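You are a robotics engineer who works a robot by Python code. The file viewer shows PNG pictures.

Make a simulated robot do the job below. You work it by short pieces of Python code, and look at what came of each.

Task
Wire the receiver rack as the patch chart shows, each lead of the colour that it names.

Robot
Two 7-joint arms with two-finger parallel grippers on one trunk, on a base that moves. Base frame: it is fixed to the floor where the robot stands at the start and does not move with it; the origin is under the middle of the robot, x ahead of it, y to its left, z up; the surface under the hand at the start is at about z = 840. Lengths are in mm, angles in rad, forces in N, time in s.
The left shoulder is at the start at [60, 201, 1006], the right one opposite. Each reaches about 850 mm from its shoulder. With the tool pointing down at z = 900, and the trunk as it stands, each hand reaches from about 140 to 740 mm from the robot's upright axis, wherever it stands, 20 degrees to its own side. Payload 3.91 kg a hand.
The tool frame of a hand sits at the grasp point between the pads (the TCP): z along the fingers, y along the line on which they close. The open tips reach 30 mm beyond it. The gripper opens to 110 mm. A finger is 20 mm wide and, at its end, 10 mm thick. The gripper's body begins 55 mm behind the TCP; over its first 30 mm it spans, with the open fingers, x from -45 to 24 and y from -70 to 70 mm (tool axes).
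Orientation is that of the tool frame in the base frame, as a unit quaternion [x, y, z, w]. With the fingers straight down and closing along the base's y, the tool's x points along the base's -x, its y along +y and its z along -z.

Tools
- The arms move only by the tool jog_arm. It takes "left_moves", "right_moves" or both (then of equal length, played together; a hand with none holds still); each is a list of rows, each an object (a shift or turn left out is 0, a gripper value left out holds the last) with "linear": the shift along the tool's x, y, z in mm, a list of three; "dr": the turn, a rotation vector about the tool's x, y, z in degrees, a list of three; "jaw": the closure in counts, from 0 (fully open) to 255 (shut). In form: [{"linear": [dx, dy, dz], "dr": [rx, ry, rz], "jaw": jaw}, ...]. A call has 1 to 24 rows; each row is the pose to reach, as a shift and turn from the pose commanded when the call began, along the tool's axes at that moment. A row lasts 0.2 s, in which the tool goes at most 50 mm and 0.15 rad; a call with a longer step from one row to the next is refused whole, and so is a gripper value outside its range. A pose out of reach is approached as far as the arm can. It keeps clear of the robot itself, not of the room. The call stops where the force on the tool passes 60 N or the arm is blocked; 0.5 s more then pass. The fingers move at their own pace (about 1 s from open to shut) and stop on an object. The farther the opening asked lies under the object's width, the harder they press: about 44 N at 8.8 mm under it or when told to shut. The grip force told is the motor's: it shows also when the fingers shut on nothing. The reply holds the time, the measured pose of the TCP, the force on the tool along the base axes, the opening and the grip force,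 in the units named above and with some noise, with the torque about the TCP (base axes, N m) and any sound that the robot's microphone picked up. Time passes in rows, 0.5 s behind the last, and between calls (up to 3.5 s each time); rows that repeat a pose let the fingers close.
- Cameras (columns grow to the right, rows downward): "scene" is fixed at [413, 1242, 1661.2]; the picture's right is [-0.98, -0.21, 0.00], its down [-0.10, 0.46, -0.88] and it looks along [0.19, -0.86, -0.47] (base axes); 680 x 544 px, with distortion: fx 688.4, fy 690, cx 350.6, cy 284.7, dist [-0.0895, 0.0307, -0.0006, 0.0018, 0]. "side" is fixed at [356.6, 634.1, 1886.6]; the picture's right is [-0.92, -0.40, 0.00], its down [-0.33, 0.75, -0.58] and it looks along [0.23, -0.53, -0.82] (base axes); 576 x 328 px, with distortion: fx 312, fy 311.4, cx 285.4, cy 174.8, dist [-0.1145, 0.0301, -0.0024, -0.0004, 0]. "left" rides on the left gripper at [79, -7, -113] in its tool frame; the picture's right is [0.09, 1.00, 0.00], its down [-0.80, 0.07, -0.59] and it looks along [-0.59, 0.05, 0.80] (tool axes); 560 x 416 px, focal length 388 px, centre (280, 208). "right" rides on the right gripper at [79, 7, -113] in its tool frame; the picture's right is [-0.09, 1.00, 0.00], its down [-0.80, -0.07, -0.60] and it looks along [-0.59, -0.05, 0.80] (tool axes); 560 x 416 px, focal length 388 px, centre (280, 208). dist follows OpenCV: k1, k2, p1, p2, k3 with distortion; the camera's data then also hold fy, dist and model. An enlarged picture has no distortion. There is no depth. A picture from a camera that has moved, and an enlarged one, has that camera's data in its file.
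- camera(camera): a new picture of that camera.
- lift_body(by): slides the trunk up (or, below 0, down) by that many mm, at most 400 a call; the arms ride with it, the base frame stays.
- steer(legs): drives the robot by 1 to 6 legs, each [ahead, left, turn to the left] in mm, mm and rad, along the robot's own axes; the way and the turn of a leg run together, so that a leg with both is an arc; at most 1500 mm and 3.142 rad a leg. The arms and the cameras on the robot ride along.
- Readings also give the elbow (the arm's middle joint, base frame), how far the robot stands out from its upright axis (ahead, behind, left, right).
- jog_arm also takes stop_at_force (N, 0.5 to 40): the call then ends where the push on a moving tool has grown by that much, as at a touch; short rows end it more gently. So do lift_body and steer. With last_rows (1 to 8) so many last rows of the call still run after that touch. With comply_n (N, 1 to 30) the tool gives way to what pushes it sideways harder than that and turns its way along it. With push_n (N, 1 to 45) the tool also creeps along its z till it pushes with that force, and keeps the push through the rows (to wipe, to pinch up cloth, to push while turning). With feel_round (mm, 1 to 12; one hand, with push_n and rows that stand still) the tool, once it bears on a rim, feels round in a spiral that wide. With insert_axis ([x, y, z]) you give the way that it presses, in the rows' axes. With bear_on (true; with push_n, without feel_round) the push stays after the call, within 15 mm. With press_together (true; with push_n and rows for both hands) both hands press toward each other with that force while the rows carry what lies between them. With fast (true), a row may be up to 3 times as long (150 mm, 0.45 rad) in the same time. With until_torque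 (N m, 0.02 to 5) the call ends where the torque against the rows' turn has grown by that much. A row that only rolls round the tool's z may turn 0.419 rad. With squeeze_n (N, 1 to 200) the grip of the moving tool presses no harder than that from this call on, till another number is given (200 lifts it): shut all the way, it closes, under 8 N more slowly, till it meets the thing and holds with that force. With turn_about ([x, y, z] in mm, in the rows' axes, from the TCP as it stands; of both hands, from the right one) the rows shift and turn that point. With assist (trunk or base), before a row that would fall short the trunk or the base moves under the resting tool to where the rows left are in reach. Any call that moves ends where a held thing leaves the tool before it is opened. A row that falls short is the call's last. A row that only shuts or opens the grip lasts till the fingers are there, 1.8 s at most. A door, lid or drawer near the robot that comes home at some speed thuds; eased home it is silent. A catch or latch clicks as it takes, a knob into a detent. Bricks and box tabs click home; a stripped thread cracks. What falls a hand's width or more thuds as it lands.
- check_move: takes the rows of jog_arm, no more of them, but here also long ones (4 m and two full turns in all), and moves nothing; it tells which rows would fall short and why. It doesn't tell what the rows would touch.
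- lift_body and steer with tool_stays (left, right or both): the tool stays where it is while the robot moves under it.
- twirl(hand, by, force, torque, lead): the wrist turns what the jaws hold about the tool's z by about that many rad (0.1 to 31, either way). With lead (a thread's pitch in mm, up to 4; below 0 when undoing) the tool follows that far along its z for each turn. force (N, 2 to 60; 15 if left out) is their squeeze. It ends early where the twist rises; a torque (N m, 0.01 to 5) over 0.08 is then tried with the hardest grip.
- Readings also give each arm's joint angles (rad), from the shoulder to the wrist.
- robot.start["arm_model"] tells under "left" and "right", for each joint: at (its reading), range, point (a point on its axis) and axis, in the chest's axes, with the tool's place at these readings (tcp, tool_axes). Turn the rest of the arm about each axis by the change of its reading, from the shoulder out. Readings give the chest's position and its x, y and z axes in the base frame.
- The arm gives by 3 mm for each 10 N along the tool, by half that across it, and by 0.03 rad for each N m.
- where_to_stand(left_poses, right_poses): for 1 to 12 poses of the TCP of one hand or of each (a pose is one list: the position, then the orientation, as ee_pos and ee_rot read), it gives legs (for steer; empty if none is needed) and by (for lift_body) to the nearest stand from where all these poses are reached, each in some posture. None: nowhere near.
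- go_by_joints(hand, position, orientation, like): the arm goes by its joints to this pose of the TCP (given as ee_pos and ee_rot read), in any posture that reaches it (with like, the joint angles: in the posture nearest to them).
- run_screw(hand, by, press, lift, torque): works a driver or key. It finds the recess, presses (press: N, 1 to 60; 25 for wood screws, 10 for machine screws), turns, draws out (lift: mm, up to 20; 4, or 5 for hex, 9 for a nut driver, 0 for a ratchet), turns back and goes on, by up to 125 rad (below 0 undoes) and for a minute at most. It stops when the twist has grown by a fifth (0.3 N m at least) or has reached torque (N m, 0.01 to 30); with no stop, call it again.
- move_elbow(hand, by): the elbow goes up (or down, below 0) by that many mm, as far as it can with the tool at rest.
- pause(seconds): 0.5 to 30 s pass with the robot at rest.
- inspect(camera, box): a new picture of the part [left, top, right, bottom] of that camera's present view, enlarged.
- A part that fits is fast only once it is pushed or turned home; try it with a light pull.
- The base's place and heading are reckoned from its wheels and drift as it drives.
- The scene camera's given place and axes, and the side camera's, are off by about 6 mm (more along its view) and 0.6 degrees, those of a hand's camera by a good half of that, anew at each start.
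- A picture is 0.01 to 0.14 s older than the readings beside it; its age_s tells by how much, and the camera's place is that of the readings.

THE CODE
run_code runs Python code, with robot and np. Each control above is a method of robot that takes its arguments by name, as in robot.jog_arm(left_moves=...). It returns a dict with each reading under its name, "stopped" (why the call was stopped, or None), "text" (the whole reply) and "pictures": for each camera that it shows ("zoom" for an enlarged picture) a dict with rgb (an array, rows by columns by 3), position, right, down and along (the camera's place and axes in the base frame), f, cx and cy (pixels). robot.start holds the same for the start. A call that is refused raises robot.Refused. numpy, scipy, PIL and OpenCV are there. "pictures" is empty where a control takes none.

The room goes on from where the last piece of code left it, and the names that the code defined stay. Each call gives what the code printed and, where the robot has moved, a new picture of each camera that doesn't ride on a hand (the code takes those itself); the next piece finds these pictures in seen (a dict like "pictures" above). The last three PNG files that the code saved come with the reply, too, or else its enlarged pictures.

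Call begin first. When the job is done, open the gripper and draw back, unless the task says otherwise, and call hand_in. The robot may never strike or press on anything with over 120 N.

Request:
begin()

```text
The code runs in /workdir/runs/start0.
clock: 0.0
left_ee_pos: [356.9, 122.3, 1216.2]
left_ee_rot: [0.0, 1.0, 0.001, 0.0]
left_force: [0.2, -0.3, 0.1]
left_moment: [0.01, -0.01, 0.05]
left_grip_width: 110.1
left_gripper_force: 0.0
left_joint angles: [-0.536, 0.164, 0.115, 1.314, -0.309, 1.869, 0.59]
left_elbow: [105.8, 287.7, 1329.7]
right_ee_pos: [356.7, -266.7, 1239.7]
right_ee_rot: [0.001, 1.0, -0.001, -0.001]
right_force: [0.0, 0.5, -0.6]
right_moment: [0.03, 0.0, 0.03]
right_grip_width: 110.2
right_gripper_force: 0.0
right_joint angles: [-0.316, 0.037, -0.023, 1.216, -0.365, 1.969, 0.164]
right_elbow: [73.8, -313.4, 1326.0]
trunk travel left (down, up): [-450.0, 140.0]
robot x, y, heading: [2.3, -0.8, -0.002]
stands out: [409.0, 287.0, 368.0, 383.0]
chest position: [1.3, -2.0, 1006.3]
chest axes: [[1.0, 0.0, -0.0012], [0.0, 1.0, 0.0003], [0.0012, -0.0003, 1.0]]
at 0 s; pictures: scene, side
```

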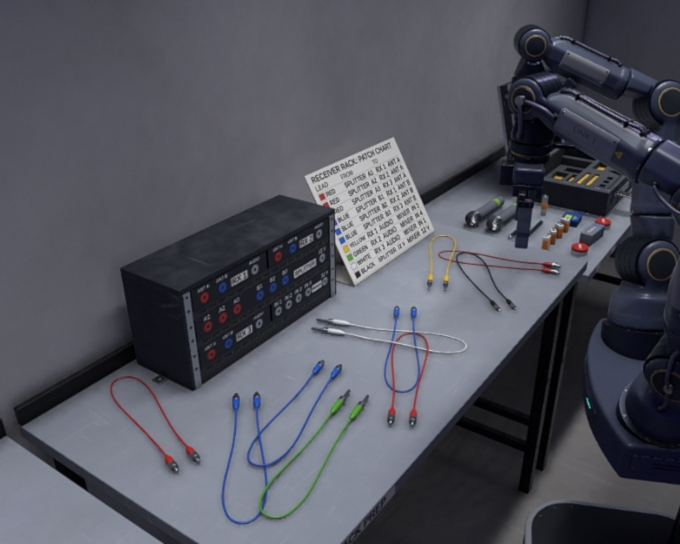

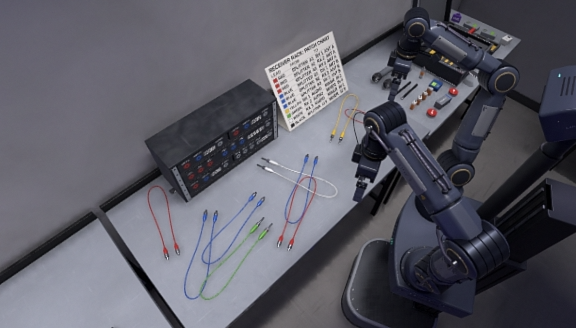

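```python
from PIL import Image
import json
print(robot.start.keys())
print(robot.start['arm_model'])
def save(p,n):
    Image.fromarray(p['rgb']).save(n)
r=robot.inspect(camera='scene',box=[295,130,445,290]);save(r['pictures']['zoom'],'a.png');print(r['text'])
r=robot.inspect(camera='scene',box=[170,200,350,400]);save(r['pictures']['zoom'],'b.png')
print({k:v for k,v in r['pictures']['zoom'].items() if k!='rgb'}, r['pictures']['zoom']['rgb'].shape)
```

```text
dict_keys(['stopped', 'text', 'clock', 'left_ee_pos', 'left_ee_rot', 'left_force', 'left_moment', 'left_grip_width', 'left_gripper_force', 'left_joint angles', 'left_elbow', 'right_ee_pos', 'right_ee_rot', 'right_force', 'right_moment', 'right_grip_width', 'right_gripper_force', 'right_joint angles', 'right_elbow', 'trunk travel left (down, up)', 'robot x, y, heading', 'stands out', 'chest position', 'chest axes', 'pictures', 'arm_model'])
{'left': {'at': [-0.53494, 0.16371, 0.11484, 1.31458, -0.3091, 1.86872, 0.58922], 'range': [[-2.25147, 2.25147], [-1.46608, 2.05949], [-2.56563, 2.56563], [0.03491, 2.6529], [-2.86234, 2.86234], [-2.00713, 2.00713], [-3.00197, 3.00197]], 'point': [[59.0, 146.5, -150.9], [58.8, 201.7, 0.2], [72.9, 228.1, 97.1], [105.8, 289.8, 323.2], [185.1, 236.7, 352.6], [353.7, 124.0, 415.1], [353.8, 124.0, 345.1]], 'axis': [[-0.0011, 0.3432, 0.9393], [0.5102, 0.808, -0.2946], [-0.139, -0.2606, -0.9554], [0.604, 0.7422, -0.2903], [-0.7944, 0.5312, -0.2946], [0.5558, 0.8313, 0.0004], [-0.0011, 0.0002, 1.0]], 'slides': [False, False, False, False, False, False, False], 'tcp': [353.9, 124.0, 210.1], 'tool_axes': [[-1.0, 0.0001, -0.0011], [0.0001, 1.0, -0.0002], [0.0011, -0.0002, -1.0]]}, 'right': {'at': [-0.31643, 0.037, -0.02269, 1.21562, -0.3653, 1.9696, 0.16406], 'range': [[-2.25147, 2.25147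], [-1.46608, 2.05949], [-2.56563, 2.56563], [0.03491, 2.6529], [-2.86234, 2.86234], [-2.00713, 2.00713], [-3.00197, 3.00197]], 'point': [[59.0, -146.0, -150.9], [58.8, -201.1, 0.3], [62.3, -234.8, 95.9], [70.4, -313.2, 319.0], [161.1, -298.1, 357.9], [353.8, -265.9, 440.5], [353.9, -266.1, 370.5]], 'axis': [[0.0011, 0.3426, -0.9395], [-0.3116, 0.8928, 0.3253], [0.0341, -0.3316, 0.9428], [-0.29, 0.8995, 0.3268], [0.9086, 0.1515, 0.3892], [-0.1635, 0.9865, -0.0023], [0.0014, -0.0021, -1.0]], 'slides': [False, False, False, False, False, False, False], 'tcp': [354.1, -266.4, 235.5], 'tool_axes': [[-1.0, -0.0002, -0.0014], [-0.0002, 1.0, -0.0021], [0.0014, -0.0021, -1.0]]}}
3.40 times; it has an f, cx and cy of its own
{'position': array([ 413. , 1242. , 1661.2]), 'right': array([-0.9768, -0.2142,  0.    ]), 'down': array([-0.1   ,  0.4562, -0.8842]), 'along': array([ 0.1894, -0.8637, -0.4671]), 'f': 1864.7, 'cx': 587.8, 'cy': 230.5, 'age_s': 0.069} (545, 680, 3)
at 0 s; pictures: a.png, b.png
```

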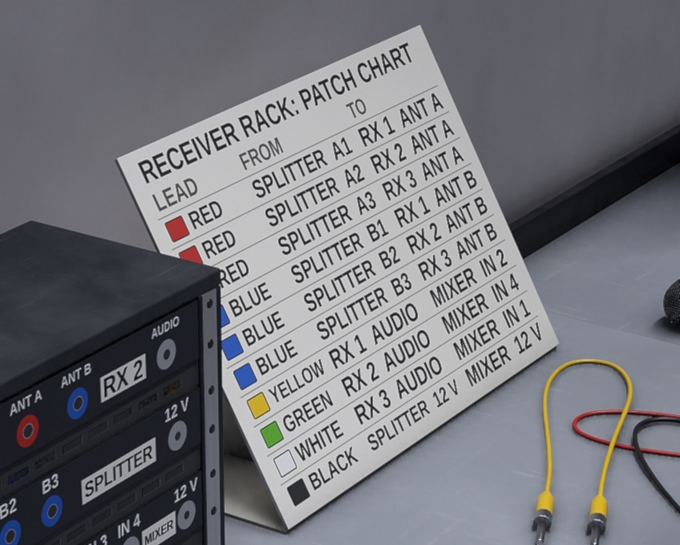

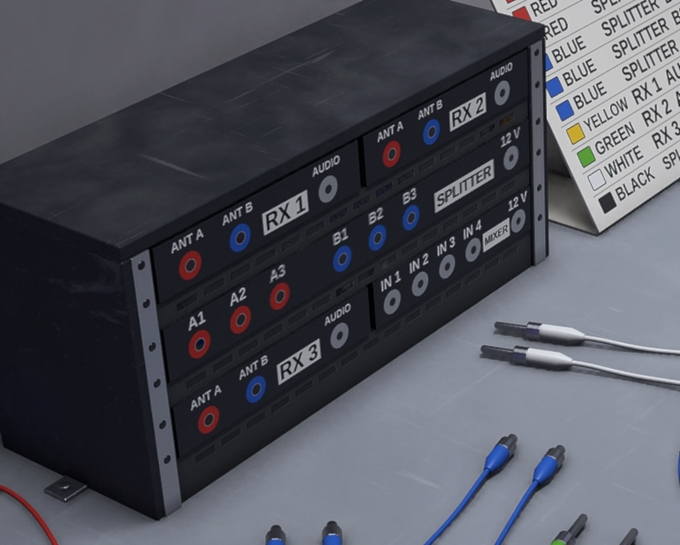

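```python
r=robot.inspect(camera='scene',box=[90,340,390,540]);save(r['pictures']['zoom'],'a.png')
r=robot.inspect(camera='scene',box=[300,220,580,440]);save(r['pictures']['zoom'],'b.png')
l=robot.camera(camera='left')['pictures']['left'];rr=robot.camera(camera='right')['pictures']['right']
Image.fromarray(np.hstack([l['rgb'],rr['rgb']])).save('c.png')
print({k:v for k,v in l.items() if k!='rgb'})
print({k:v for k,v in robot.start['pictures']['scene'].items() if k!='rgb'})
```

```text
{'position': array([ 278.3,  117. , 1327.8]), 'right': array([-0.0878,  0.9961,  0.0017]), 'down': array([0.8011, 0.0697, 0.5944]), 'along': array([ 0.5921,  0.0536, -0.8041]), 'f': 388.2, 'cx': 280.0, 'cy': 208.0, 'age_s': 0.051}
{'position': array([ 413. , 1242. , 1661.2]), 'right': array([-0.9768, -0.2142,  0.    ]), 'down': array([-0.1   ,  0.4562, -0.8842]), 'along': array([ 0.1894, -0.8637, -0.4671]), 'f': 688.4, 'cx': 350.6, 'cy': 284.7, 'fy': 690.0, 'dist': array([-0.0895,  0.0307, -0.0006,  0.0018,  0.    ]), 'model': 'radial', 'age_s': 0.069}
at 0 s; pictures: a.png, b.png, c.png
```

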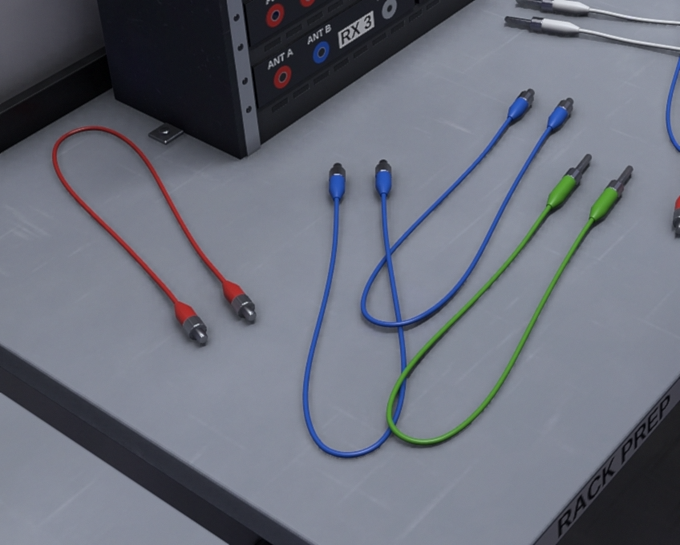

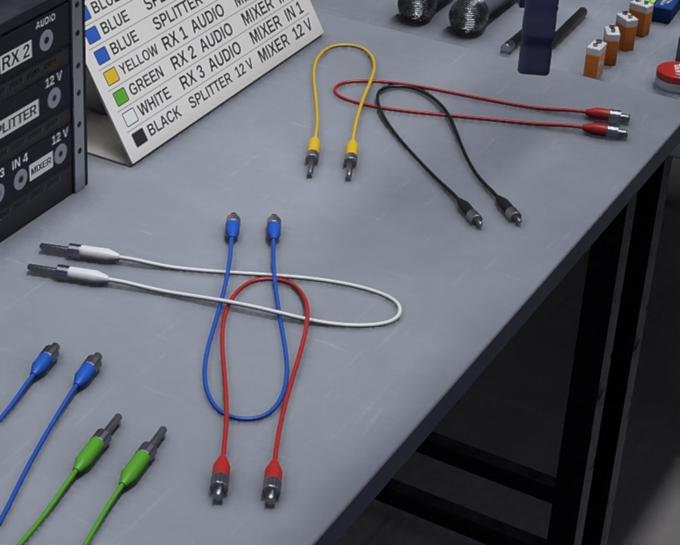

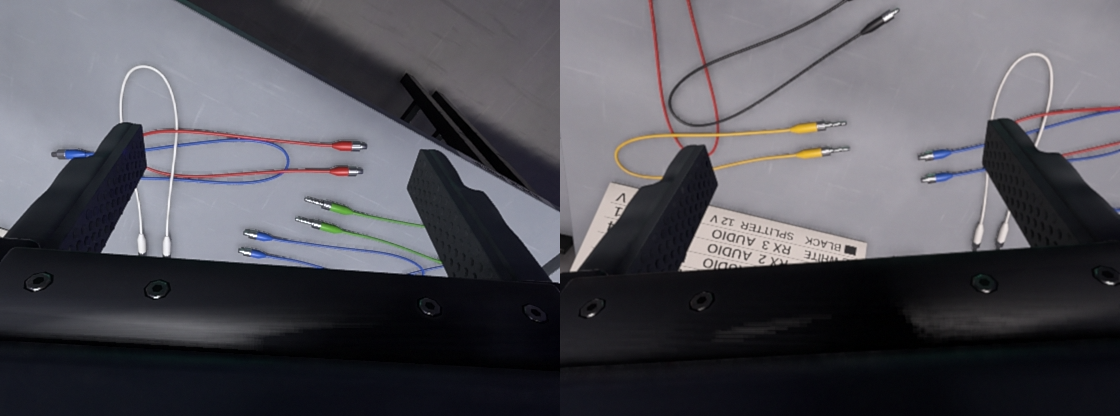

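```python
import cv2
from scipy.spatial.transform import Rotation as Rot
np.set_printoptions(precision=2,suppress=True,linewidth=150)
def proj(p,P):
    P=np.atleast_2d(np.array(P,float));d=P-p['position']
    x=d@p['right'];y=d@p['down'];z=d@p['along'];x=x/z;y=y/z
    if 'dist' in p and p['dist'] is not None:
        k1,k2,p1,p2,k3=p['dist'];r2=x*x+y*y;f=1+k1*r2+k2*r2*r2+k3*r2**3
        x,y=x*f+2*p1*x*y+p2*(r2+2*x*x),y*f+p1*(r2+2*y*y)+2*p2*x*y
    return np.stack([p['cx']+p['f']*x,p['cy']+p.get('fy',p['f'])*y],1)
def ray(p,uv):
    x=(uv[0]-p['cx'])/p['f'];y=(uv[1]-p['cy'])/p.get('fy',p['f'])
    if 'dist' in p and p['dist'] is not None:
        x,y=cv2.undistortPoints(np.array([[[x,y]]],float),np.eye(3),np.array(p['dist'],float))[0,0]
    d=p['along']+x*p['right']+y*p['down'];return np.array(p['position'],float),d/np.linalg.norm(d)
def onz(p,uv,z):
    o,d=ray(p,uv);return o+d*(z-o[2])/d[2]
def onplane(p,uv,P0,n):
    o,d=ray(p,uv);return o+d*((P0-o)@n)/(d@n)
def tri(obs):
    A=np.zeros((3,3));b=np.zeros(3);R=[]
    for p,uv in obs:
        o,d=ray(p,uv);M=np.eye(3)-np.outer(d,d);A+=M;b+=M@o;R.append((o,M))
    X=np.linalg.solve(A,b);return X,[round(float(np.linalg.norm(M@(X-o))),2) for o,M in R]
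def ortho(p,x0,x1,y0,y1,z,s=1.0,grid=100):
    # picture: up = +x, left = +y
    H=int((x1-x0)*s);W=int((y1-y0)*s)
    xs=x1-(np.arange(H))/s;ys=y1-(np.arange(W))/s
    X,Y=np.meshgrid(xs,ys,indexing='ij');P=np.stack([X.ravel(),Y.ravel(),np.full(X.size,z)],1)
    uv=proj(p,P).astype(np.float32).reshape(H,W,2)
    im=cv2.remap(np.ascontiguousarray(p['rgb']),uv[...,0],uv[...,1],cv2.INTER_CUBIC)
    if grid:
        for x in range(int(np.ceil(x0/grid))*grid,int(x1)+1,grid):
            v=int(round((x1-x)*s));cv2.line(im,(0,v),(10,v),(255,255,0),1);cv2.putText(im,str(x),(12,v+4),0,0.4,(255,255,0),1)
            for y in range(int(np.ceil(y0/grid))*grid,int(y1)+1,grid):
                cv2.drawMarker(im,(int(round((y1-y)*s)),v),(255,255,0),0,5)
        for y in range(int(np.ceil(y0/grid))*grid,int(y1)+1,grid):
            u=int(round((y1-y)*s));cv2.line(im,(u,0),(u,10),(255,255,0),1);cv2.putText(im,str(y),(u-12,22),0,0.4,(255,255,0),1)
    return im
S0=robot.start['pictures']['scene'];D0=robot.start['pictures']['side']
Image.fromarray(ortho(S0,100,1100,-600,800,845,0.8)).save('a.png')
Image.fromarray(ortho(D0,100,1100,-600,800,845,0.8)).save('b.png')
r=robot.inspect(camera='side',box=[140,70,290,210]);zs=r['pictures']['zoom'];save(zs,'c.png')
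```

```text
at 0 s; pictures: a.png, b.png, c.png
```

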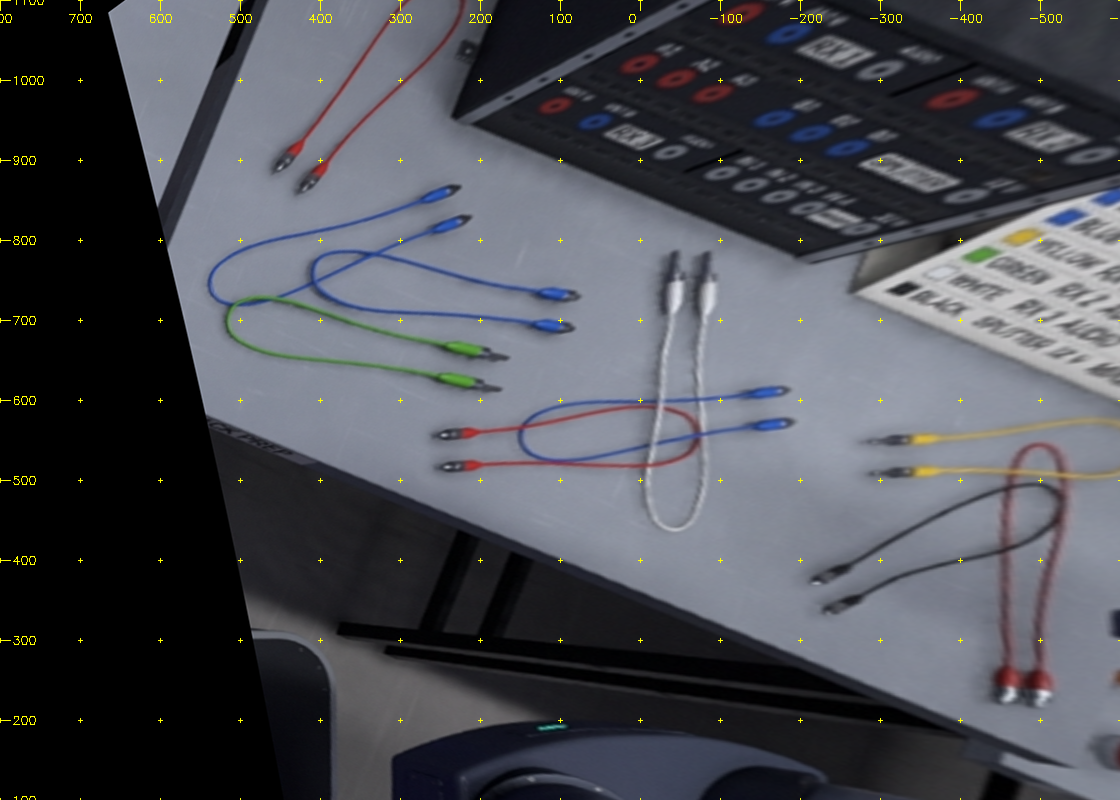

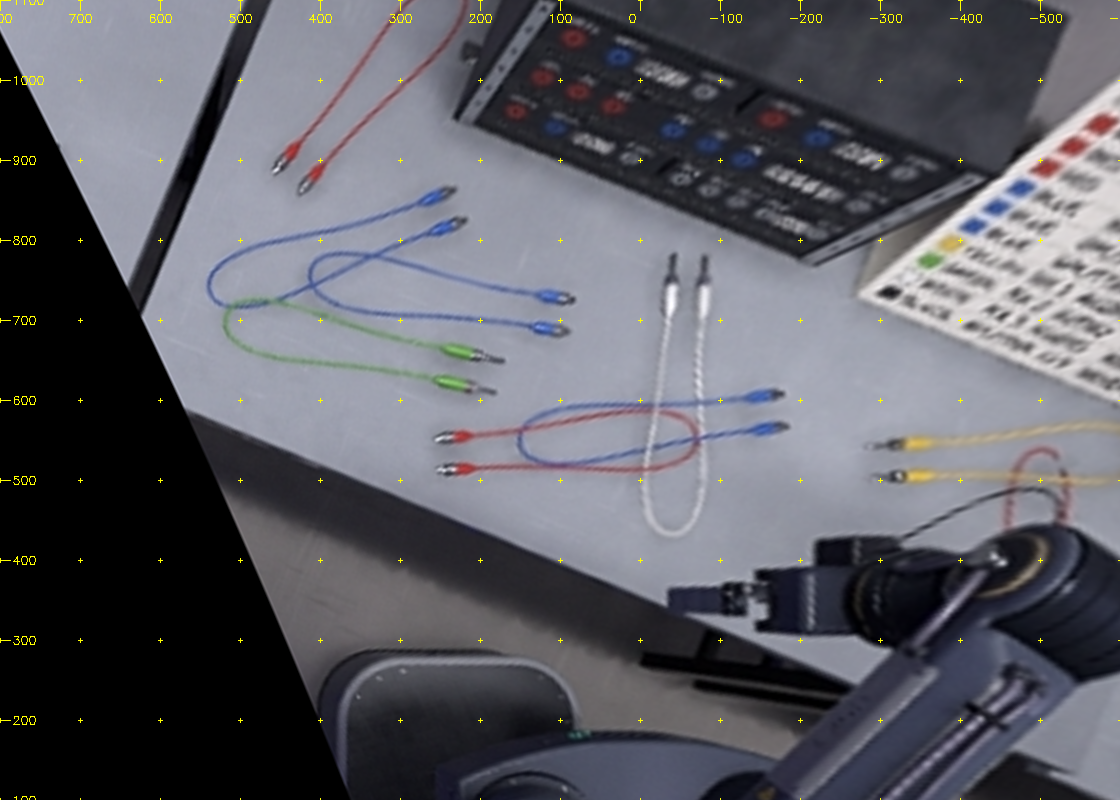

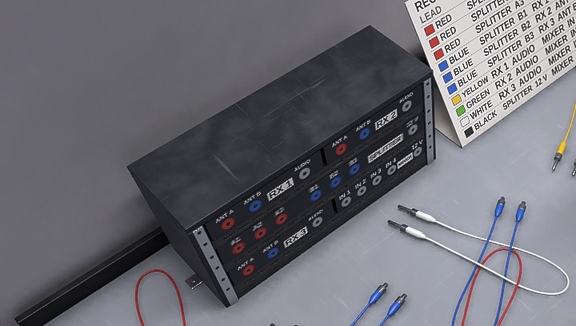

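```python
import time,datetime
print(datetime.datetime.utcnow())
r=robot.inspect(camera='side',box=[280,130,576,328]);zf=r['pictures']['zoom'];save(zf,'a.png')
r=robot.inspect(camera='scene',box=[380,270,680,544]);zg=r['pictures']['zoom'];save(zg,'b.png')
r=robot.inspect(camera='left',box=[225,120,385,270]);zl=r['pictures']['zoom'];save(zl,'c.png')
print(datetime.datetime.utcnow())
```

```text
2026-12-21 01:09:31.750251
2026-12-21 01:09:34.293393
at 0 s; pictures: a.png, b.png, c.png
```

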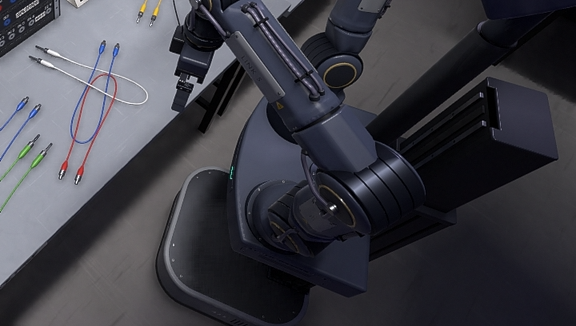

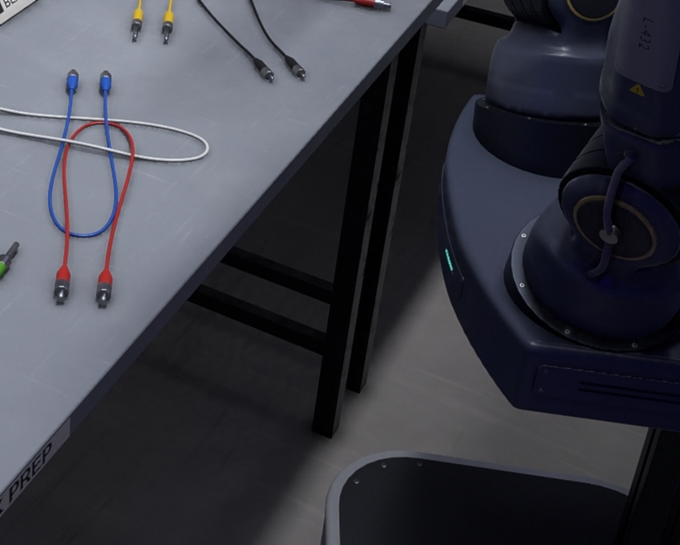

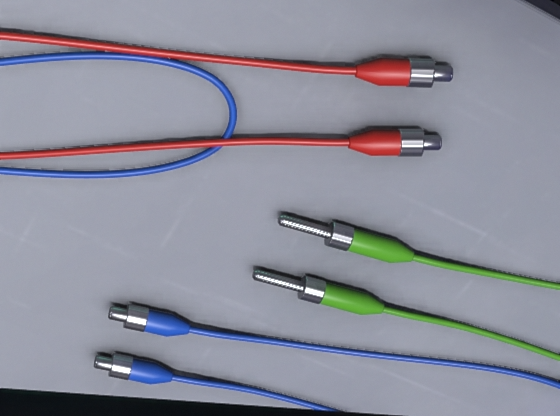

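```python
print('leg',onz(zg,(325,436),0),onz(zg,(356,392),0))
zb=robot.inspect(camera='scene',box=[180,215,345,375])['pictures']['zoom'];save(zb,'a.png')
zs=robot.inspect(camera='side',box=[175,105,280,200])['pictures']['zoom'];save(zs,'b.png')
AM=robot.start['arm_model']
def fk(hand,q,chest_p=np.zeros(3),chest_R=np.eye(3),all=False):
    m=AM[hand];R=np.eye(3);p=np.zeros(3);pts=[];axs=[]
    for i in range(7):
        a=np.array(m['axis'][i]);a=a/np.linalg.norm(a);c=np.array(m['point'][i])
        pts.append(chest_R@(R@c+p)+chest_p);axs.append(chest_R@R@a)
        Ri=Rot.from_rotvec(a*(q[i]-m['at'][i])).as_matrix()
        p=R@(c-Ri@c)+p;R=R@Ri
    P=chest_R@(R@np.array(m['tcp'])+p)+chest_p;RR=chest_R@R@np.array(m['tool_axes']).T
    return (P,RR,np.array(pts),np.array(axs)) if all else (P,RR)
st=robot.start
for h in ['left','right']:
    print(fk(h,st[h+'_joint angles'],np.array(st['chest position']),np.array(st['chest axes']).T),st[h+'_ee_pos'])
```

```text
leg [ 207.1  -513.99    0.  ] [ 153.08 -633.35    0.  ]
(array([ 355.34,  121.56, 1216.22]), array([[-1.,  0.,  0.],
       [ 0.,  1., -0.],
       [-0., -0., -1.]])) [356.9, 122.3, 1216.2]
(array([ 355.77, -268.57, 1241.12]), array([[-1.,  0.,  0.],
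       [ 0.,  1., -0.],
       [-0., -0., -1.]])) [356.7, -266.7, 1239.7]
at 0 s; pictures: a.png, b.png
```

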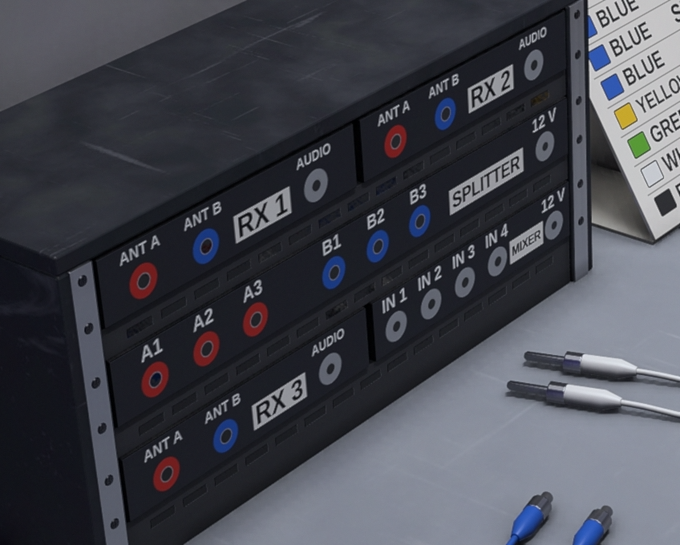

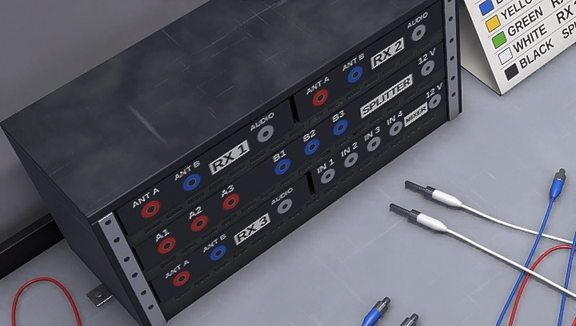

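```python
px={'R1A':((143,280),(150,209)),'R1B':((205,245),(191,182)),'R1U':((315,185),(265,133)),'R2A':((396,141),(320,97)),'R2B':((445,113),(355,74)),'R2U':((534,65),(418,32)),
'A1':((155,379),(166,245)),'A2':((206,348),(199,223)),'A3':((255,319),(231,202)),'B1':((333,272),(282,166)),'B2':((377,245),(311,146)),'B3':((419,220),(340,127)),'S12':((545,146),(427,68)),
'R3A':((166,473),(181,278)),'R3B':((225,435),(218,252)),'R3U':((330,368),(284,206)),'IN1':((396,326),(327,176)),'IN2':((431,304),(350,160)),'IN3':((465,282),(373,144)),'IN4':((497,261),(395,128)),'M12':((553,225),(434,101))}
SK0={}
for k,(a,b) in px.items():
    X,e=tri([(zb,a),(zs,b)]);SK0[k]=X
A=np.array(list(SK0.values()));c=A.mean(0);u,s,vt=np.linalg.svd(A-c);print(vt,s)
th=np.arctan2(-abs(vt[0][0]),abs(vt[0][1]));print(np.degrees(th))
Nn=np.array([np.cos(th),np.sin(th),0]);Tt=np.array([-np.sin(th),np.cos(th),0])
for k,X in SK0.items():print(k,X,np.array([X@Nn,X@Tt,X[2]]))
print(tri([(zb,(525,356)),(zs,(405,184))]),tri([(zb,(508,385)),(zs,(390,207))]))
```

```text
[[-0.37 -0.93 -0.06]
 [-0.02 -0.06  1.  ]
 [-0.93  0.37  0.01]] [575.5  239.15   2.48]
-21.994687026831812
R1A [ 931.23  179.99 1026.59] [ 796.04  515.66 1026.59]
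R1B [ 912.54  133.21 1026.5 ] [ 796.24  465.28 1026.5 ]
R1U [ 877.45   42.84 1024.85] [ 797.54  368.35 1024.85]
R2A [ 848.25  -27.11 1024.98] [ 796.66  292.55 1024.98]
R2B [ 829.53  -73.89 1025.01] [ 796.83  242.16 1025.01]
R2U [ 793.84 -163.97 1023.91] [ 797.47  145.28 1023.91]
A1 [931.24 179.42 961.36] [796.27 515.13 961.36]
A2 [915.29 140.19 961.22] [796.17 472.78 961.22]
A3 [899.14 101.28 960.88] [795.76 430.66 960.88]
B1 [873.4   33.6  960.08] [797.25 358.26 960.08]
B2 [857.15  -4.89 961.06] [796.59 316.49 961.06]
B3 [840.93 -44.1  960.76] [796.24 274.06 960.76]
S12 [ 789.08 -171.15  960.07] [795.75 136.83 960.07]
R3A [931.   179.   896.38] [796.2  514.65 896.38]
R3B [912.58 131.5  895.52] [796.92 463.71 895.52]
R3U [876.02  44.26 896.2 ] [795.69 369.13 896.2 ]
IN1 [851.47 -16.09 895.89] [795.52 303.97 895.89]
IN2 [837.76 -49.34 895.76] [795.27 268.01 895.76]
IN3 [823.95 -83.36 895.68] [795.2  231.3  895.68]
IN4 [ 811.12 -118.15  894.93] [796.33 194.23 894.93]
M12 [ 786.52 -179.24  894.4 ] [796.4  128.37 894.4 ]
(array([780.61, -76.18, 846.93]), [2.43, 2.43]) (array([781.39, -35.63, 847.92]), [2.54, 2.54])
at 0 s; pictures: none, as the robot has not moved
```

```python
ST=robot.start
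def upd(r):
    global ST
    if 'left_ee_pos' in r: ST=r
    if r.get('stopped'): print('STOPPED:',r['stopped'])
    return r
r=upd(robot.steer(legs=[[0,0,-0.382],[35,250,0]]));print(r['text'])
```

```text
clock: 3.3
left_ee_pos: [502.3, 203.2, 1214.9]
left_ee_rot: [0.191, 0.982, -0.001, -0.001]
left_force: [0.2, 0.5, 0.3]
left_moment: [0.01, 0.0, -0.03]
left_grip_width: 110.1
left_gripper_force: 0.1
left_joint angles: [-0.534, 0.164, 0.115, 1.314, -0.309, 1.869, 0.588]
left_elbow: [335.2, 449.5, 1327.8]
right_ee_pos: [356.0, -159.5, 1239.9]
right_ee_rot: [0.191, 0.982, 0.0, 0.0]
right_force: [-0.5, -0.7, -1.1]
right_moment: [-0.01, -0.01, -0.05]
right_grip_width: 110.2
right_gripper_force: 0.1
right_joint angles: [-0.316, 0.037, -0.023, 1.215, -0.365, 1.97, 0.162]
right_elbow: [71.2, -94.0, 1325.4]
trunk travel left (down, up): [-450.0, 140.0]
robot x, y, heading: [125.0, 217.8, -0.386]
stands out: [409.0, 287.0, 368.0, 382.0]
chest position: [126.6, 220.4, 1005.6]
chest axes: [[0.9274, -0.3741, -0.0012], [0.3741, 0.9274, 0.0001], [0.0011, -0.0005, 1.0]]
at 3 s; pictures: scene, side
```

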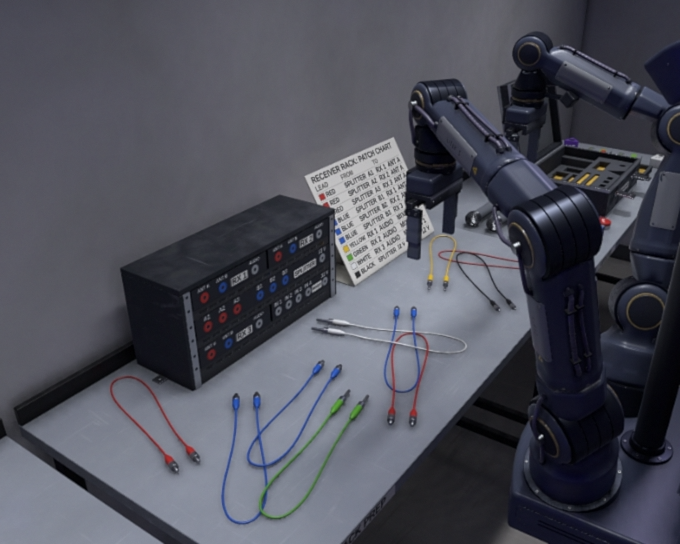

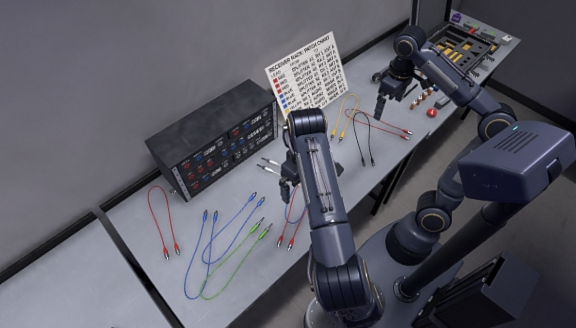

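```python
TH=np.radians(-22.0);RW=Rot.from_euler('z',TH).as_matrix()   # W->base
def toW(p):return RW.T@np.array(p,float)
def toB(p):return RW@np.array(p,float)
def picW(p):
    q=dict(p)
    for k in ['position','right','down','along']:q[k]=toW(p[k])
    return q
def pose(h,r=None):
    r=r or ST
    return toW(r[h+'_ee_pos']),RW.T@Rot.from_quat(r[h+'_ee_rot']).as_matrix()
def ori(yaw,tilt,roll=0):
    y=np.radians(yaw);a=np.radians(tilt);d=np.array([np.cos(y),np.sin(y),0]);Y=np.array([-np.sin(y),np.cos(y),0])
    Z=np.sin(a)*d-np.cos(a)*np.array([0,0,1.]);R=np.stack([np.cross(Y,Z),Y,Z],1)
    return Rot.from_rotvec(d*np.radians(roll)).as_matrix()@R
def chest():return toW(ST['chest position']),RW.T@np.array(ST['chest axes']).T
def fkW(h,q,dz=0,all=False):
    c,R=chest();return fk(h,q,c+np.array([0,0,dz]),R,all)
print(chest(),fkW('left',ST['left_joint angles']),pose('left'))
def ik(h,P,R,q0,dz=0,it=80,marg=0.05):
    rg=np.array(AM[h]['range']);lo=rg[:,0]+marg;hi=rg[:,1]-marg;q=np.clip(np.array(q0,float),lo,hi)
    for i in range(it):
        p,r,pts,axs=fkW(h,q,dz,True)
        e=np.r_[(P-p)/300,Rot.from_matrix(R@r.T).as_rotvec()]
        if np.linalg.norm(e)<2e-3:return q,True
        J=np.vstack([np.cross(axs,p-pts).T/300,axs.T]);w=np.ones(7)
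        for k in range(3):
            Jw=J*w;dq=Jw.T@np.linalg.solve(Jw@Jw.T+0.003*np.eye(6),e)
            bad=((q<=lo+1e-6)&(dq<0))|((q>=hi-1e-6)&(dq>0))
            if not bad.any():break
            w[bad]=0
        m=np.abs(dq).max()
        if m>0.3:dq*=0.3/m
        q=np.clip(q+dq,lo,hi)
    return q,False
plugs0={'white':(711,242,22),'blue3':(625,80,-63),'red2':(432,417,112),'green':(534,448,-78),'blue1':(704,554,-50),'blue2':(640,372,-72),'red1':(670,745,162),'yellow':(639,-114,115),'black':(442,-80,135),'red3':(399,-335,-158),'sL':(770,515,0),'sR':(770,128,0)}
for k,(n,t,yaw) in plugs0.items():
    for h in ['left','right']:
        R=ori(yaw,38);P=np.array([n,t,847. if k[0]!='s' else 896])-22*R[:,2]
        best=None
        for j7 in [-2.5,0,2.5]:
            q0=np.array(robot.start[h+'_joint angles']);q0[6]=j7
            q,ok=ik(h,P,R,q0)
            if ok:
                rg=np.array(AM[h]['range']);m=np.minimum(q-rg[:,0],rg[:,1]-q).min()
                if best is None or m>best[0]:best=(m,q)
        print(k,h,None if best is None else (round(best[0],2),best[1],fkW(h,best[1],0,True)[2][3]))
```

```text
(array([  34.82,  251.78, 1005.6 ]), array([[ 1., -0.,  0.],
       [ 0.,  1., -0.],
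       [-0.,  0.,  1.]])) (array([ 389.08,  376.14, 1215.29]), array([[-1., -0., -0.],
       [-0.,  1., -0.],
       [ 0., -0., -1.]])) (array([ 389.6 ,  376.57, 1214.9 ]), array([[-1.,  0., -0.],
       [ 0.,  1., -0.],
       [ 0., -0., -1.]]))
white left (np.float64(0.88), array([-0.45,  1.18,  0.06,  1.1 , -1.19,  0.9 ,  1.55]), array([ 374.52,  370.7 , 1174.49]))
white right (np.float64(1.07), array([-0.34,  0.99, -0.11,  1.35, -0.52,  0.27,  0.27]), array([ 359.28,   75.42, 1213.52]))
blue3 left (np.float64(0.95), array([-0.53,  1.11, -0.11,  1.23,  0.4 ,  0.46, -0.98]), array([ 354.21,  360.18, 1199.72]))
blue3 right (np.float64(0.98), array([-0.47,  0.98, -0.26,  1.42, -0.97,  1.01,  2.02]), array([ 343.77,  106.22, 1226.42]))
red2 left (np.float64(0.28), array([-0.58,  0.87, -0.26,  1.72, -0.58,  1.31,  2.72]), array([ 308.93,  396.07, 1259.9 ]))
red2 right (np.float64(1.07), array([-0.42,  0.96,  0.16,  1.58,  0.35,  0.7 , -1.67]), array([ 346.87,   91.62, 1226.08]))
green left (np.float64(0.96), array([ 0.29,  0.62,  0.01,  1.69,  0.43,  0.83, -1.95]), array([ 282.6 ,  599.97, 1244.71]))
green right None
blue1 left (np.float64(1.03), array([ 0.63,  0.98,  0.62,  1.06, -0.26,  0.86, -1.16]), array([ 319.04,  674.52, 1126.57]))
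blue1 right None
blue2 left (np.float64(1.2), array([ 0.22,  0.86,  0.23,  1.36,  0.18,  0.77, -1.5 ]), array([ 344.23,  581.07, 1193.3 ]))
blue2 right None
red1 left None
red1 right None
yellow left None
yellow right None
black left None
black right (np.float64(0.2), array([ 0.28,  0.73, -0.25,  1.37,  0.07,  1.52, -2.8 ]), array([ 311.22,  -95.01, 1219.69]))
red3 left None
red3 right (np.float64(0.61), array([ 0.35,  0.83, -0.51,  1.14, -0.48,  1.39,  2.26]), array([ 328.61, -108.16, 1189.86]))
sL left (np.float64(1.12), array([ 0.2 ,  0.87,  0.26,  1.16, -0.85,  0.55,  0.39]), array([ 347.39,  575.96, 1192.45]))
sL right None
sR left (np.float64(0.45), array([-0.49,  1.42,  0.28,  0.48, -1.06,  0.98,  0.85]), array([ 388.98,  323.82, 1106.64]))
sR right (np.float64(1.1), array([-0.08,  0.96,  0.19,  1.15, -1.02,  0.61,  0.76]), array([ 369.98,    4.71, 1195.14]))
at 3 s; pictures: none, as the robot has not moved
```

```python
CMD={}
def rows_to(h,P,R,step=40,rstep=0.13,frm=None,via=None):
    p0,R0=frm if frm is not None else pose(h)
    rows=[];pa,Ra=p0,R0
    for pb,Rb in (via or [])+[(np.array(P,float),R)]:
        rv=Rot.from_matrix(Ra.T@Rb).as_rotvec();n=int(max(1,np.ceil(np.linalg.norm(pb-pa)/step),np.ceil(np.linalg.norm(rv)/rstep)))
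        for i in range(1,n+1):
            p=pa+(pb-pa)*i/n;Rr=Ra@Rot.from_rotvec(rv*i/n).as_matrix();rows.append((p,Rr))
        pa,Ra=pb,Rb
    return rows
def rel(rows,p0,R0,jaw=None):
    out=[]
    for p,R in rows:
        d={'linear':[float(v) for v in R0.T@(p-p0)],'dr':[float(v) for v in np.degrees(Rot.from_matrix(R0.T@R).as_rotvec())]}
        if jaw is not None:d['jaw']=int(jaw)
        out.append(d)
    return out
def move(h,P,R=None,jaw=None,step=40,rstep=0.13,via=None,quiet=False,**kw):
    p0,R0=pose(h)
    if R is None:R=R0
    rows=rows_to(h,P,R,step,rstep,via=via)
    while rows:
        p0,R0=pose(h);part=rows[:24];rows=rows[24:]
        r=upd(robot.jog_arm(**{h+'_moves':rel(part,p0,R0,jaw)},**kw))
        if r.get('stopped'):break
        p1,R1=pose(h)
        if rows and np.linalg.norm(p1-part[-1][0])>8:print('fell short');break
    p1,R1=pose(h);e=np.degrees(Rot.from_matrix(R1@R.T).magnitude())
    if not quiet or np.linalg.norm(p1-P)>3 or e>1.5:print(h,'at',p1,'err',p1-P,'rot err %.2f'%e,'F',toW(ST[h+'_force']),'w',ST[h+'_grip_width'])
    return r
def chk(h,P,R,via=None):
    p0,R0=pose(h);rows=(via or [])+[(np.array(P,float),R)]
    r=robot.check_move(**{h+'_moves':rel(rows,p0,R0)});return r['text']
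def cam(c):
    p=picW(robot.camera(camera=c)['pictures'][c]);return p
def zoom(c,box):
    p=picW(robot.inspect(camera=c,box=[int(round(v)) for v in box])['pictures']['zoom']);return p
print(chk('left',[620,400,1060],ori(0,45)))
r=move('left',[620,400,1060],ori(0,45));print(r['text'])
p=cam('left');save(p,'a.png')
```

```text
every row is in reach
left at [ 623.    398.71 1059.1 ] err [ 3.   -1.29 -0.9 ] rot err 0.14 F [-0.41 -0.06 -0.4 ] w 110.1
clock: 5.6
left_ee_pos: [727.0, 136.3, 1059.1]
left_ee_rot: [0.176, 0.907, -0.072, 0.375]
left_force: [-0.4, 0.1, -0.4]
left_moment: [0.01, 0.03, -0.01]
left_grip_width: 110.1
left_gripper_force: 0.0
left_joint angles: [-0.394, 0.38, -0.115, 1.677, -0.906, 0.541, 0.826]
left_elbow: [383.9, 400.9, 1317.8]
right_ee_pos: [355.5, -159.9, 1239.9]
right_ee_rot: [0.191, 0.982, 0.0, 0.0]
right_force: [0.8, -0.1, 0.6]
right_moment: [-0.02, -0.02, -0.02]
right_grip_width: 110.2
right_gripper_force: 0.0
right_joint angles: [-0.316, 0.035, -0.023, 1.216, -0.365, 1.97, 0.164]
right_elbow: [71.2, -94.0, 1325.4]
left joints allow a turn about the tool's z of: [4.014, -3.665]
trunk travel left (down, up): [-450.0, 140.0]
robot x, y, heading: [124.9, 217.7, -0.386]
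stands out: [618.0, 287.0, 330.0, 383.0]
chest position: [126.7, 220.0, 1005.6]
chest axes: [[0.9273, -0.3742, -0.0015], [0.3742, 0.9273, 0.0003], [0.0013, -0.0008, 1.0]]
at 6 s; pictures: scene, side, a.png
```

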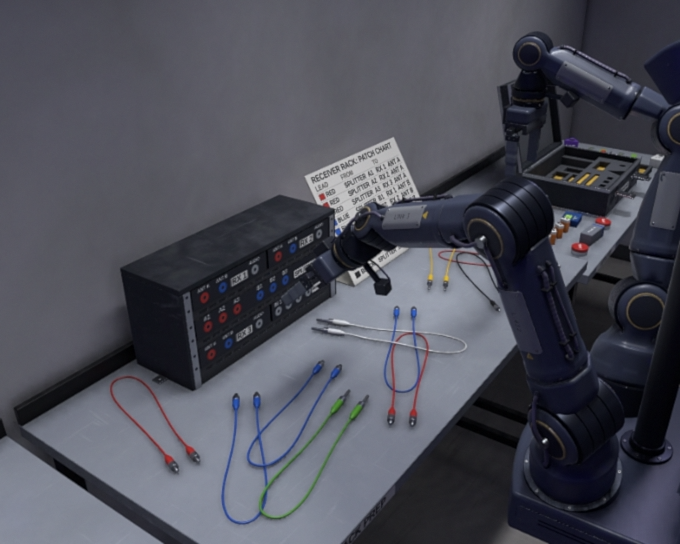

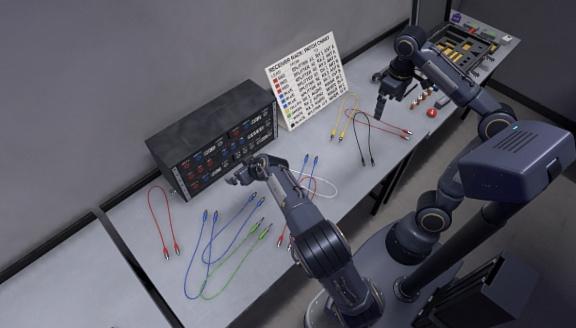

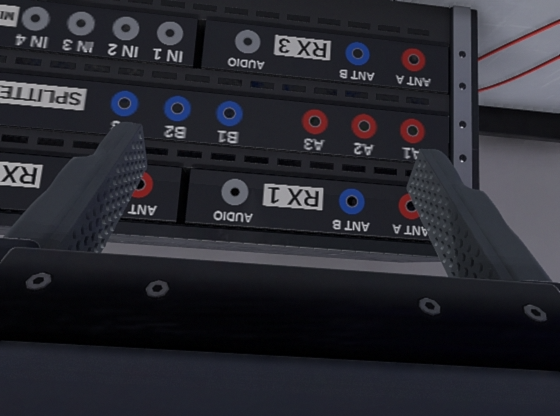

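```python
z=zoom('scene',[270,195,410,320]);save(z,'a.png')
P,R=pose('left')
print(proj(z,[P,P+30*R[:,2],P+R@[79,-7,-113]]))
z=zoom('left',[90,10,280,150]);save(z,'b.png')
z=zoom('left',[30,110,200,270]);save(z,'c.png')
```

```text
[[224.71 383.22]
 [187.29 413.51]
 [500.14 411.15]]
at 6 s; pictures: a.png, b.png, c.png
```

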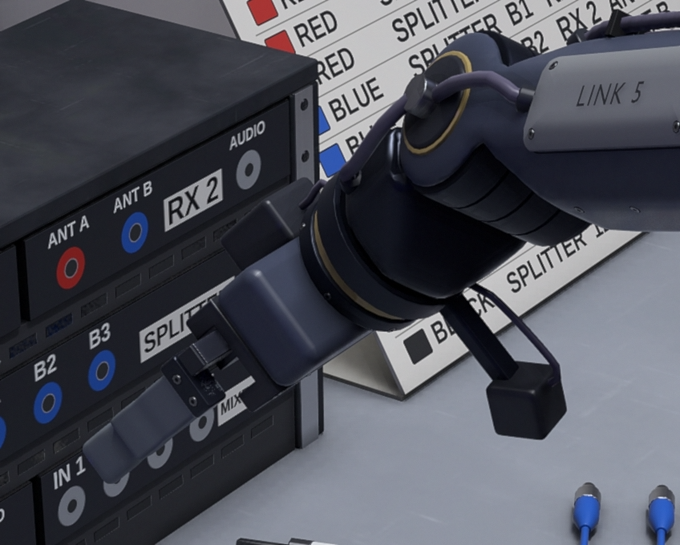

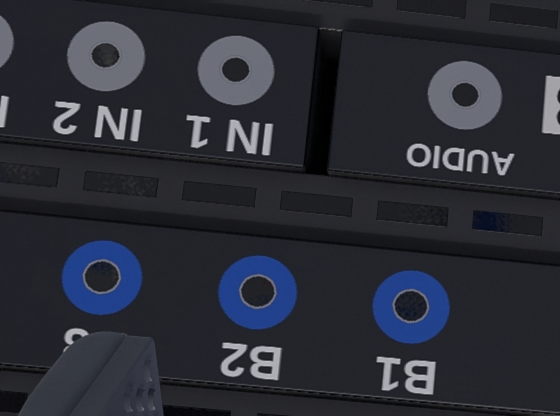

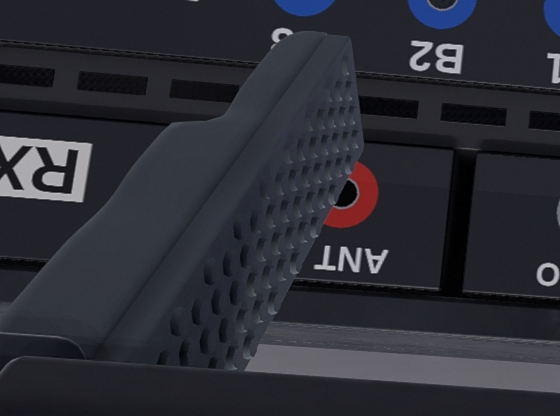

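```python
SK={k:toW(v) for k,v in SK0.items()}
def rect(p,C,U,V,hu,hv,s):
    # picture of the plane through C: columns along U, rows along V, s px/mm
    a=np.arange(-int(hu*s),int(hu*s)+1)/s;b=np.arange(-int(hv*s),int(hv*s)+1)/s
    A,B=np.meshgrid(a,b);P=np.array(C)+A[...,None]*np.array(U)+B[...,None]*np.array(V)
    uv=proj(p,P.reshape(-1,3)).astype(np.float32).reshape(len(b),len(a),2)
    return cv2.remap(np.ascontiguousarray(p['rgb']),uv[...,0],uv[...,1],cv2.INTER_CUBIC)
def kind(k):
    return 'r' if k in('R1A','R2A','R3A','A1','A2','A3') else 'b' if k in('R1B','R2B','R3B','B1','B2','B3') else 'g'
def findsock(p,k,C,search=12):
    s=5;uv=proj(p,C)[0];H,W=p['rgb'].shape[:2]
    if not(15<uv[0]<W-15 and 15<uv[1]<H-15):return None
    im=rect(p,C,[0,-1,0],[0,0,-1],search+13,search+13,s).astype(np.float32)
    f={'r':im[...,0]-im[...,1],'b':im[...,2]-im[...,0],'g':im.min(2)}[kind(k)]
    yy,xx=np.mgrid[-13*s:13*s+1,-13*s:13*s+1]/s;rr=np.hypot(xx,yy)
    ri=3.8 if kind(k)=='g' else 5
    T=cv2.GaussianBlur(((rr<10.7)&(rr>ri)).astype(np.float32),(0,0),2)
    m=cv2.matchTemplate(np.ascontiguousarray(f),T,cv2.TM_CCOEFF_NORMED);_,mx,_,(i,j)=cv2.minMaxLoc(m)
    if not(0<i<m.shape[1]-1 and 0<j<m.shape[0]-1):return None
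    di=0.5*(m[j,i-1]-m[j,i+1])/(m[j,i-1]-2*m[j,i]+m[j,i+1]);dj=0.5*(m[j-1,i]-m[j+1,i])/(m[j-1,i]-2*m[j,i]+m[j+1,i])
    X=np.array(C)+np.array([0,-((i+di)/s-search),-((j+dj)/s-search)])
    return proj(p,X)[0],mx,X
VL=[]
views=[([620,400,1060],0,45,0),([680,400,1000],0,45,0),([700,480,990],0,40,0),([690,380,1000],25,45,0),([690,400,1000],-25,45,0),([690,300,1000],-20,50,0),([680,330,1040],0,30,0),([690,380,1000],0,50,25),([690,400,1000],0,50,-25),([720,330,950],0,42,0)]
for P,yw,tl,rl in views:
    move('left',P,ori(yw,tl,rl),quiet=True);upd(robot.pause(seconds=0.5))
    p=cam('left');VL.append(p)
    print([(k,round(d[1],2)) for k in SK if (d:=findsock(p,k,SK[k])) and d[1]>0.6])
Image.fromarray(np.vstack([np.hstack([v['rgb'][:280] for v in VL[i:i+2]]) for i in range(0,10,2)])).save('a.png')
```

```text
left at [ 616.29  401.18 1061.9 ] err [-3.71  1.18  1.9 ] rot err 0.14 F [0.06 0.13 0.3 ] w 110.1
[('R1A', 0.83), ('R1B', 0.98), ('R1U', 0.98), ('A1', 0.97), ('A2', 0.97), ('A3', 0.97), ('B1', 0.97), ('B2', 0.97), ('B3', 0.97), ('R3A', 0.97), ('R3B', 0.97), ('R3U', 0.99), ('IN1', 0.99), ('IN2', 0.99), ('IN3', 0.99), ('IN4', 0.98)]
[('A2', 0.99), ('A3', 0.99), ('B1', 0.98), ('B2', 0.69), ('B3', 0.66), ('R3A', 0.98), ('R3B', 0.98), ('R3U', 0.99), ('IN1', 0.99), ('IN2', 0.99), ('IN3', 0.98)]
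[('A1', 0.99), ('A2', 0.99), ('A3', 0.99), ('R3A', 0.98), ('R3B', 0.98), ('R3U', 0.99)]
[('A1', 0.97), ('A2', 0.97), ('A3', 0.98), ('B1', 0.98), ('B2', 0.92), ('R3A', 0.97), ('R3B', 0.98), ('R3U', 0.99)]
[('A2', 0.99), ('A3', 0.82), ('B1', 0.98), ('B2', 0.97), ('B3', 0.97), ('S12', 0.95), ('R3B', 0.99), ('R3U', 0.99), ('IN1', 0.99), ('IN2', 0.98), ('IN3', 0.98), ('IN4', 0.97), ('M12', 0.96)]
left at [ 693.19  298.94 1000.9 ] err [ 3.19 -1.06  0.9 ] rot err 0.47 F [0.15 0.17 0.8 ] w 110.1
[('R2A', 0.79), ('R2B', 0.85), ('R2U', 0.89), ('B1', 0.73), ('B2', 0.98), ('B3', 0.98), ('R3U', 0.99), ('IN1', 0.99), ('IN2', 0.99), ('IN3', 0.99), ('IN4', 0.98), ('M12', 0.97)]
[('R1U', 0.76), ('R2A', 0.79), ('R2B', 0.82), ('A1', 0.97), ('B1', 0.98), ('B2', 0.98), ('B3', 0.97), ('R3A', 0.97), ('R3B', 0.97), ('R3U', 0.99), ('IN1', 0.99), ('IN2', 0.99), ('IN3', 0.98), ('IN4', 0.98)]
[('R1A', 0.97), ('R1B', 0.61), ('R1U', 0.7), ('A1', 0.98), ('A2', 0.99), ('A3', 0.99), ('B1', 0.98), ('B2', 0.98), ('R3B', 0.98), ('R3U', 0.99), ('IN1', 0.99), ('IN2', 0.99)]
[('R1U', 0.97), ('R2B', 0.98), ('A2', 0.99), ('A3', 0.99), ('B1', 0.98), ('B2', 0.98), ('B3', 0.98), ('R3A', 0.99), ('R3B', 0.99), ('R3U', 0.99)]
[('B1', 0.94), ('B2', 0.95), ('B3', 0.95), ('R3B', 0.99), ('R3U', 0.99), ('IN1', 0.99), ('IN2', 0.99), ('IN3', 0.93), ('IN4', 0.98)]
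at 23 s; pictures: scene, side, a.png
```

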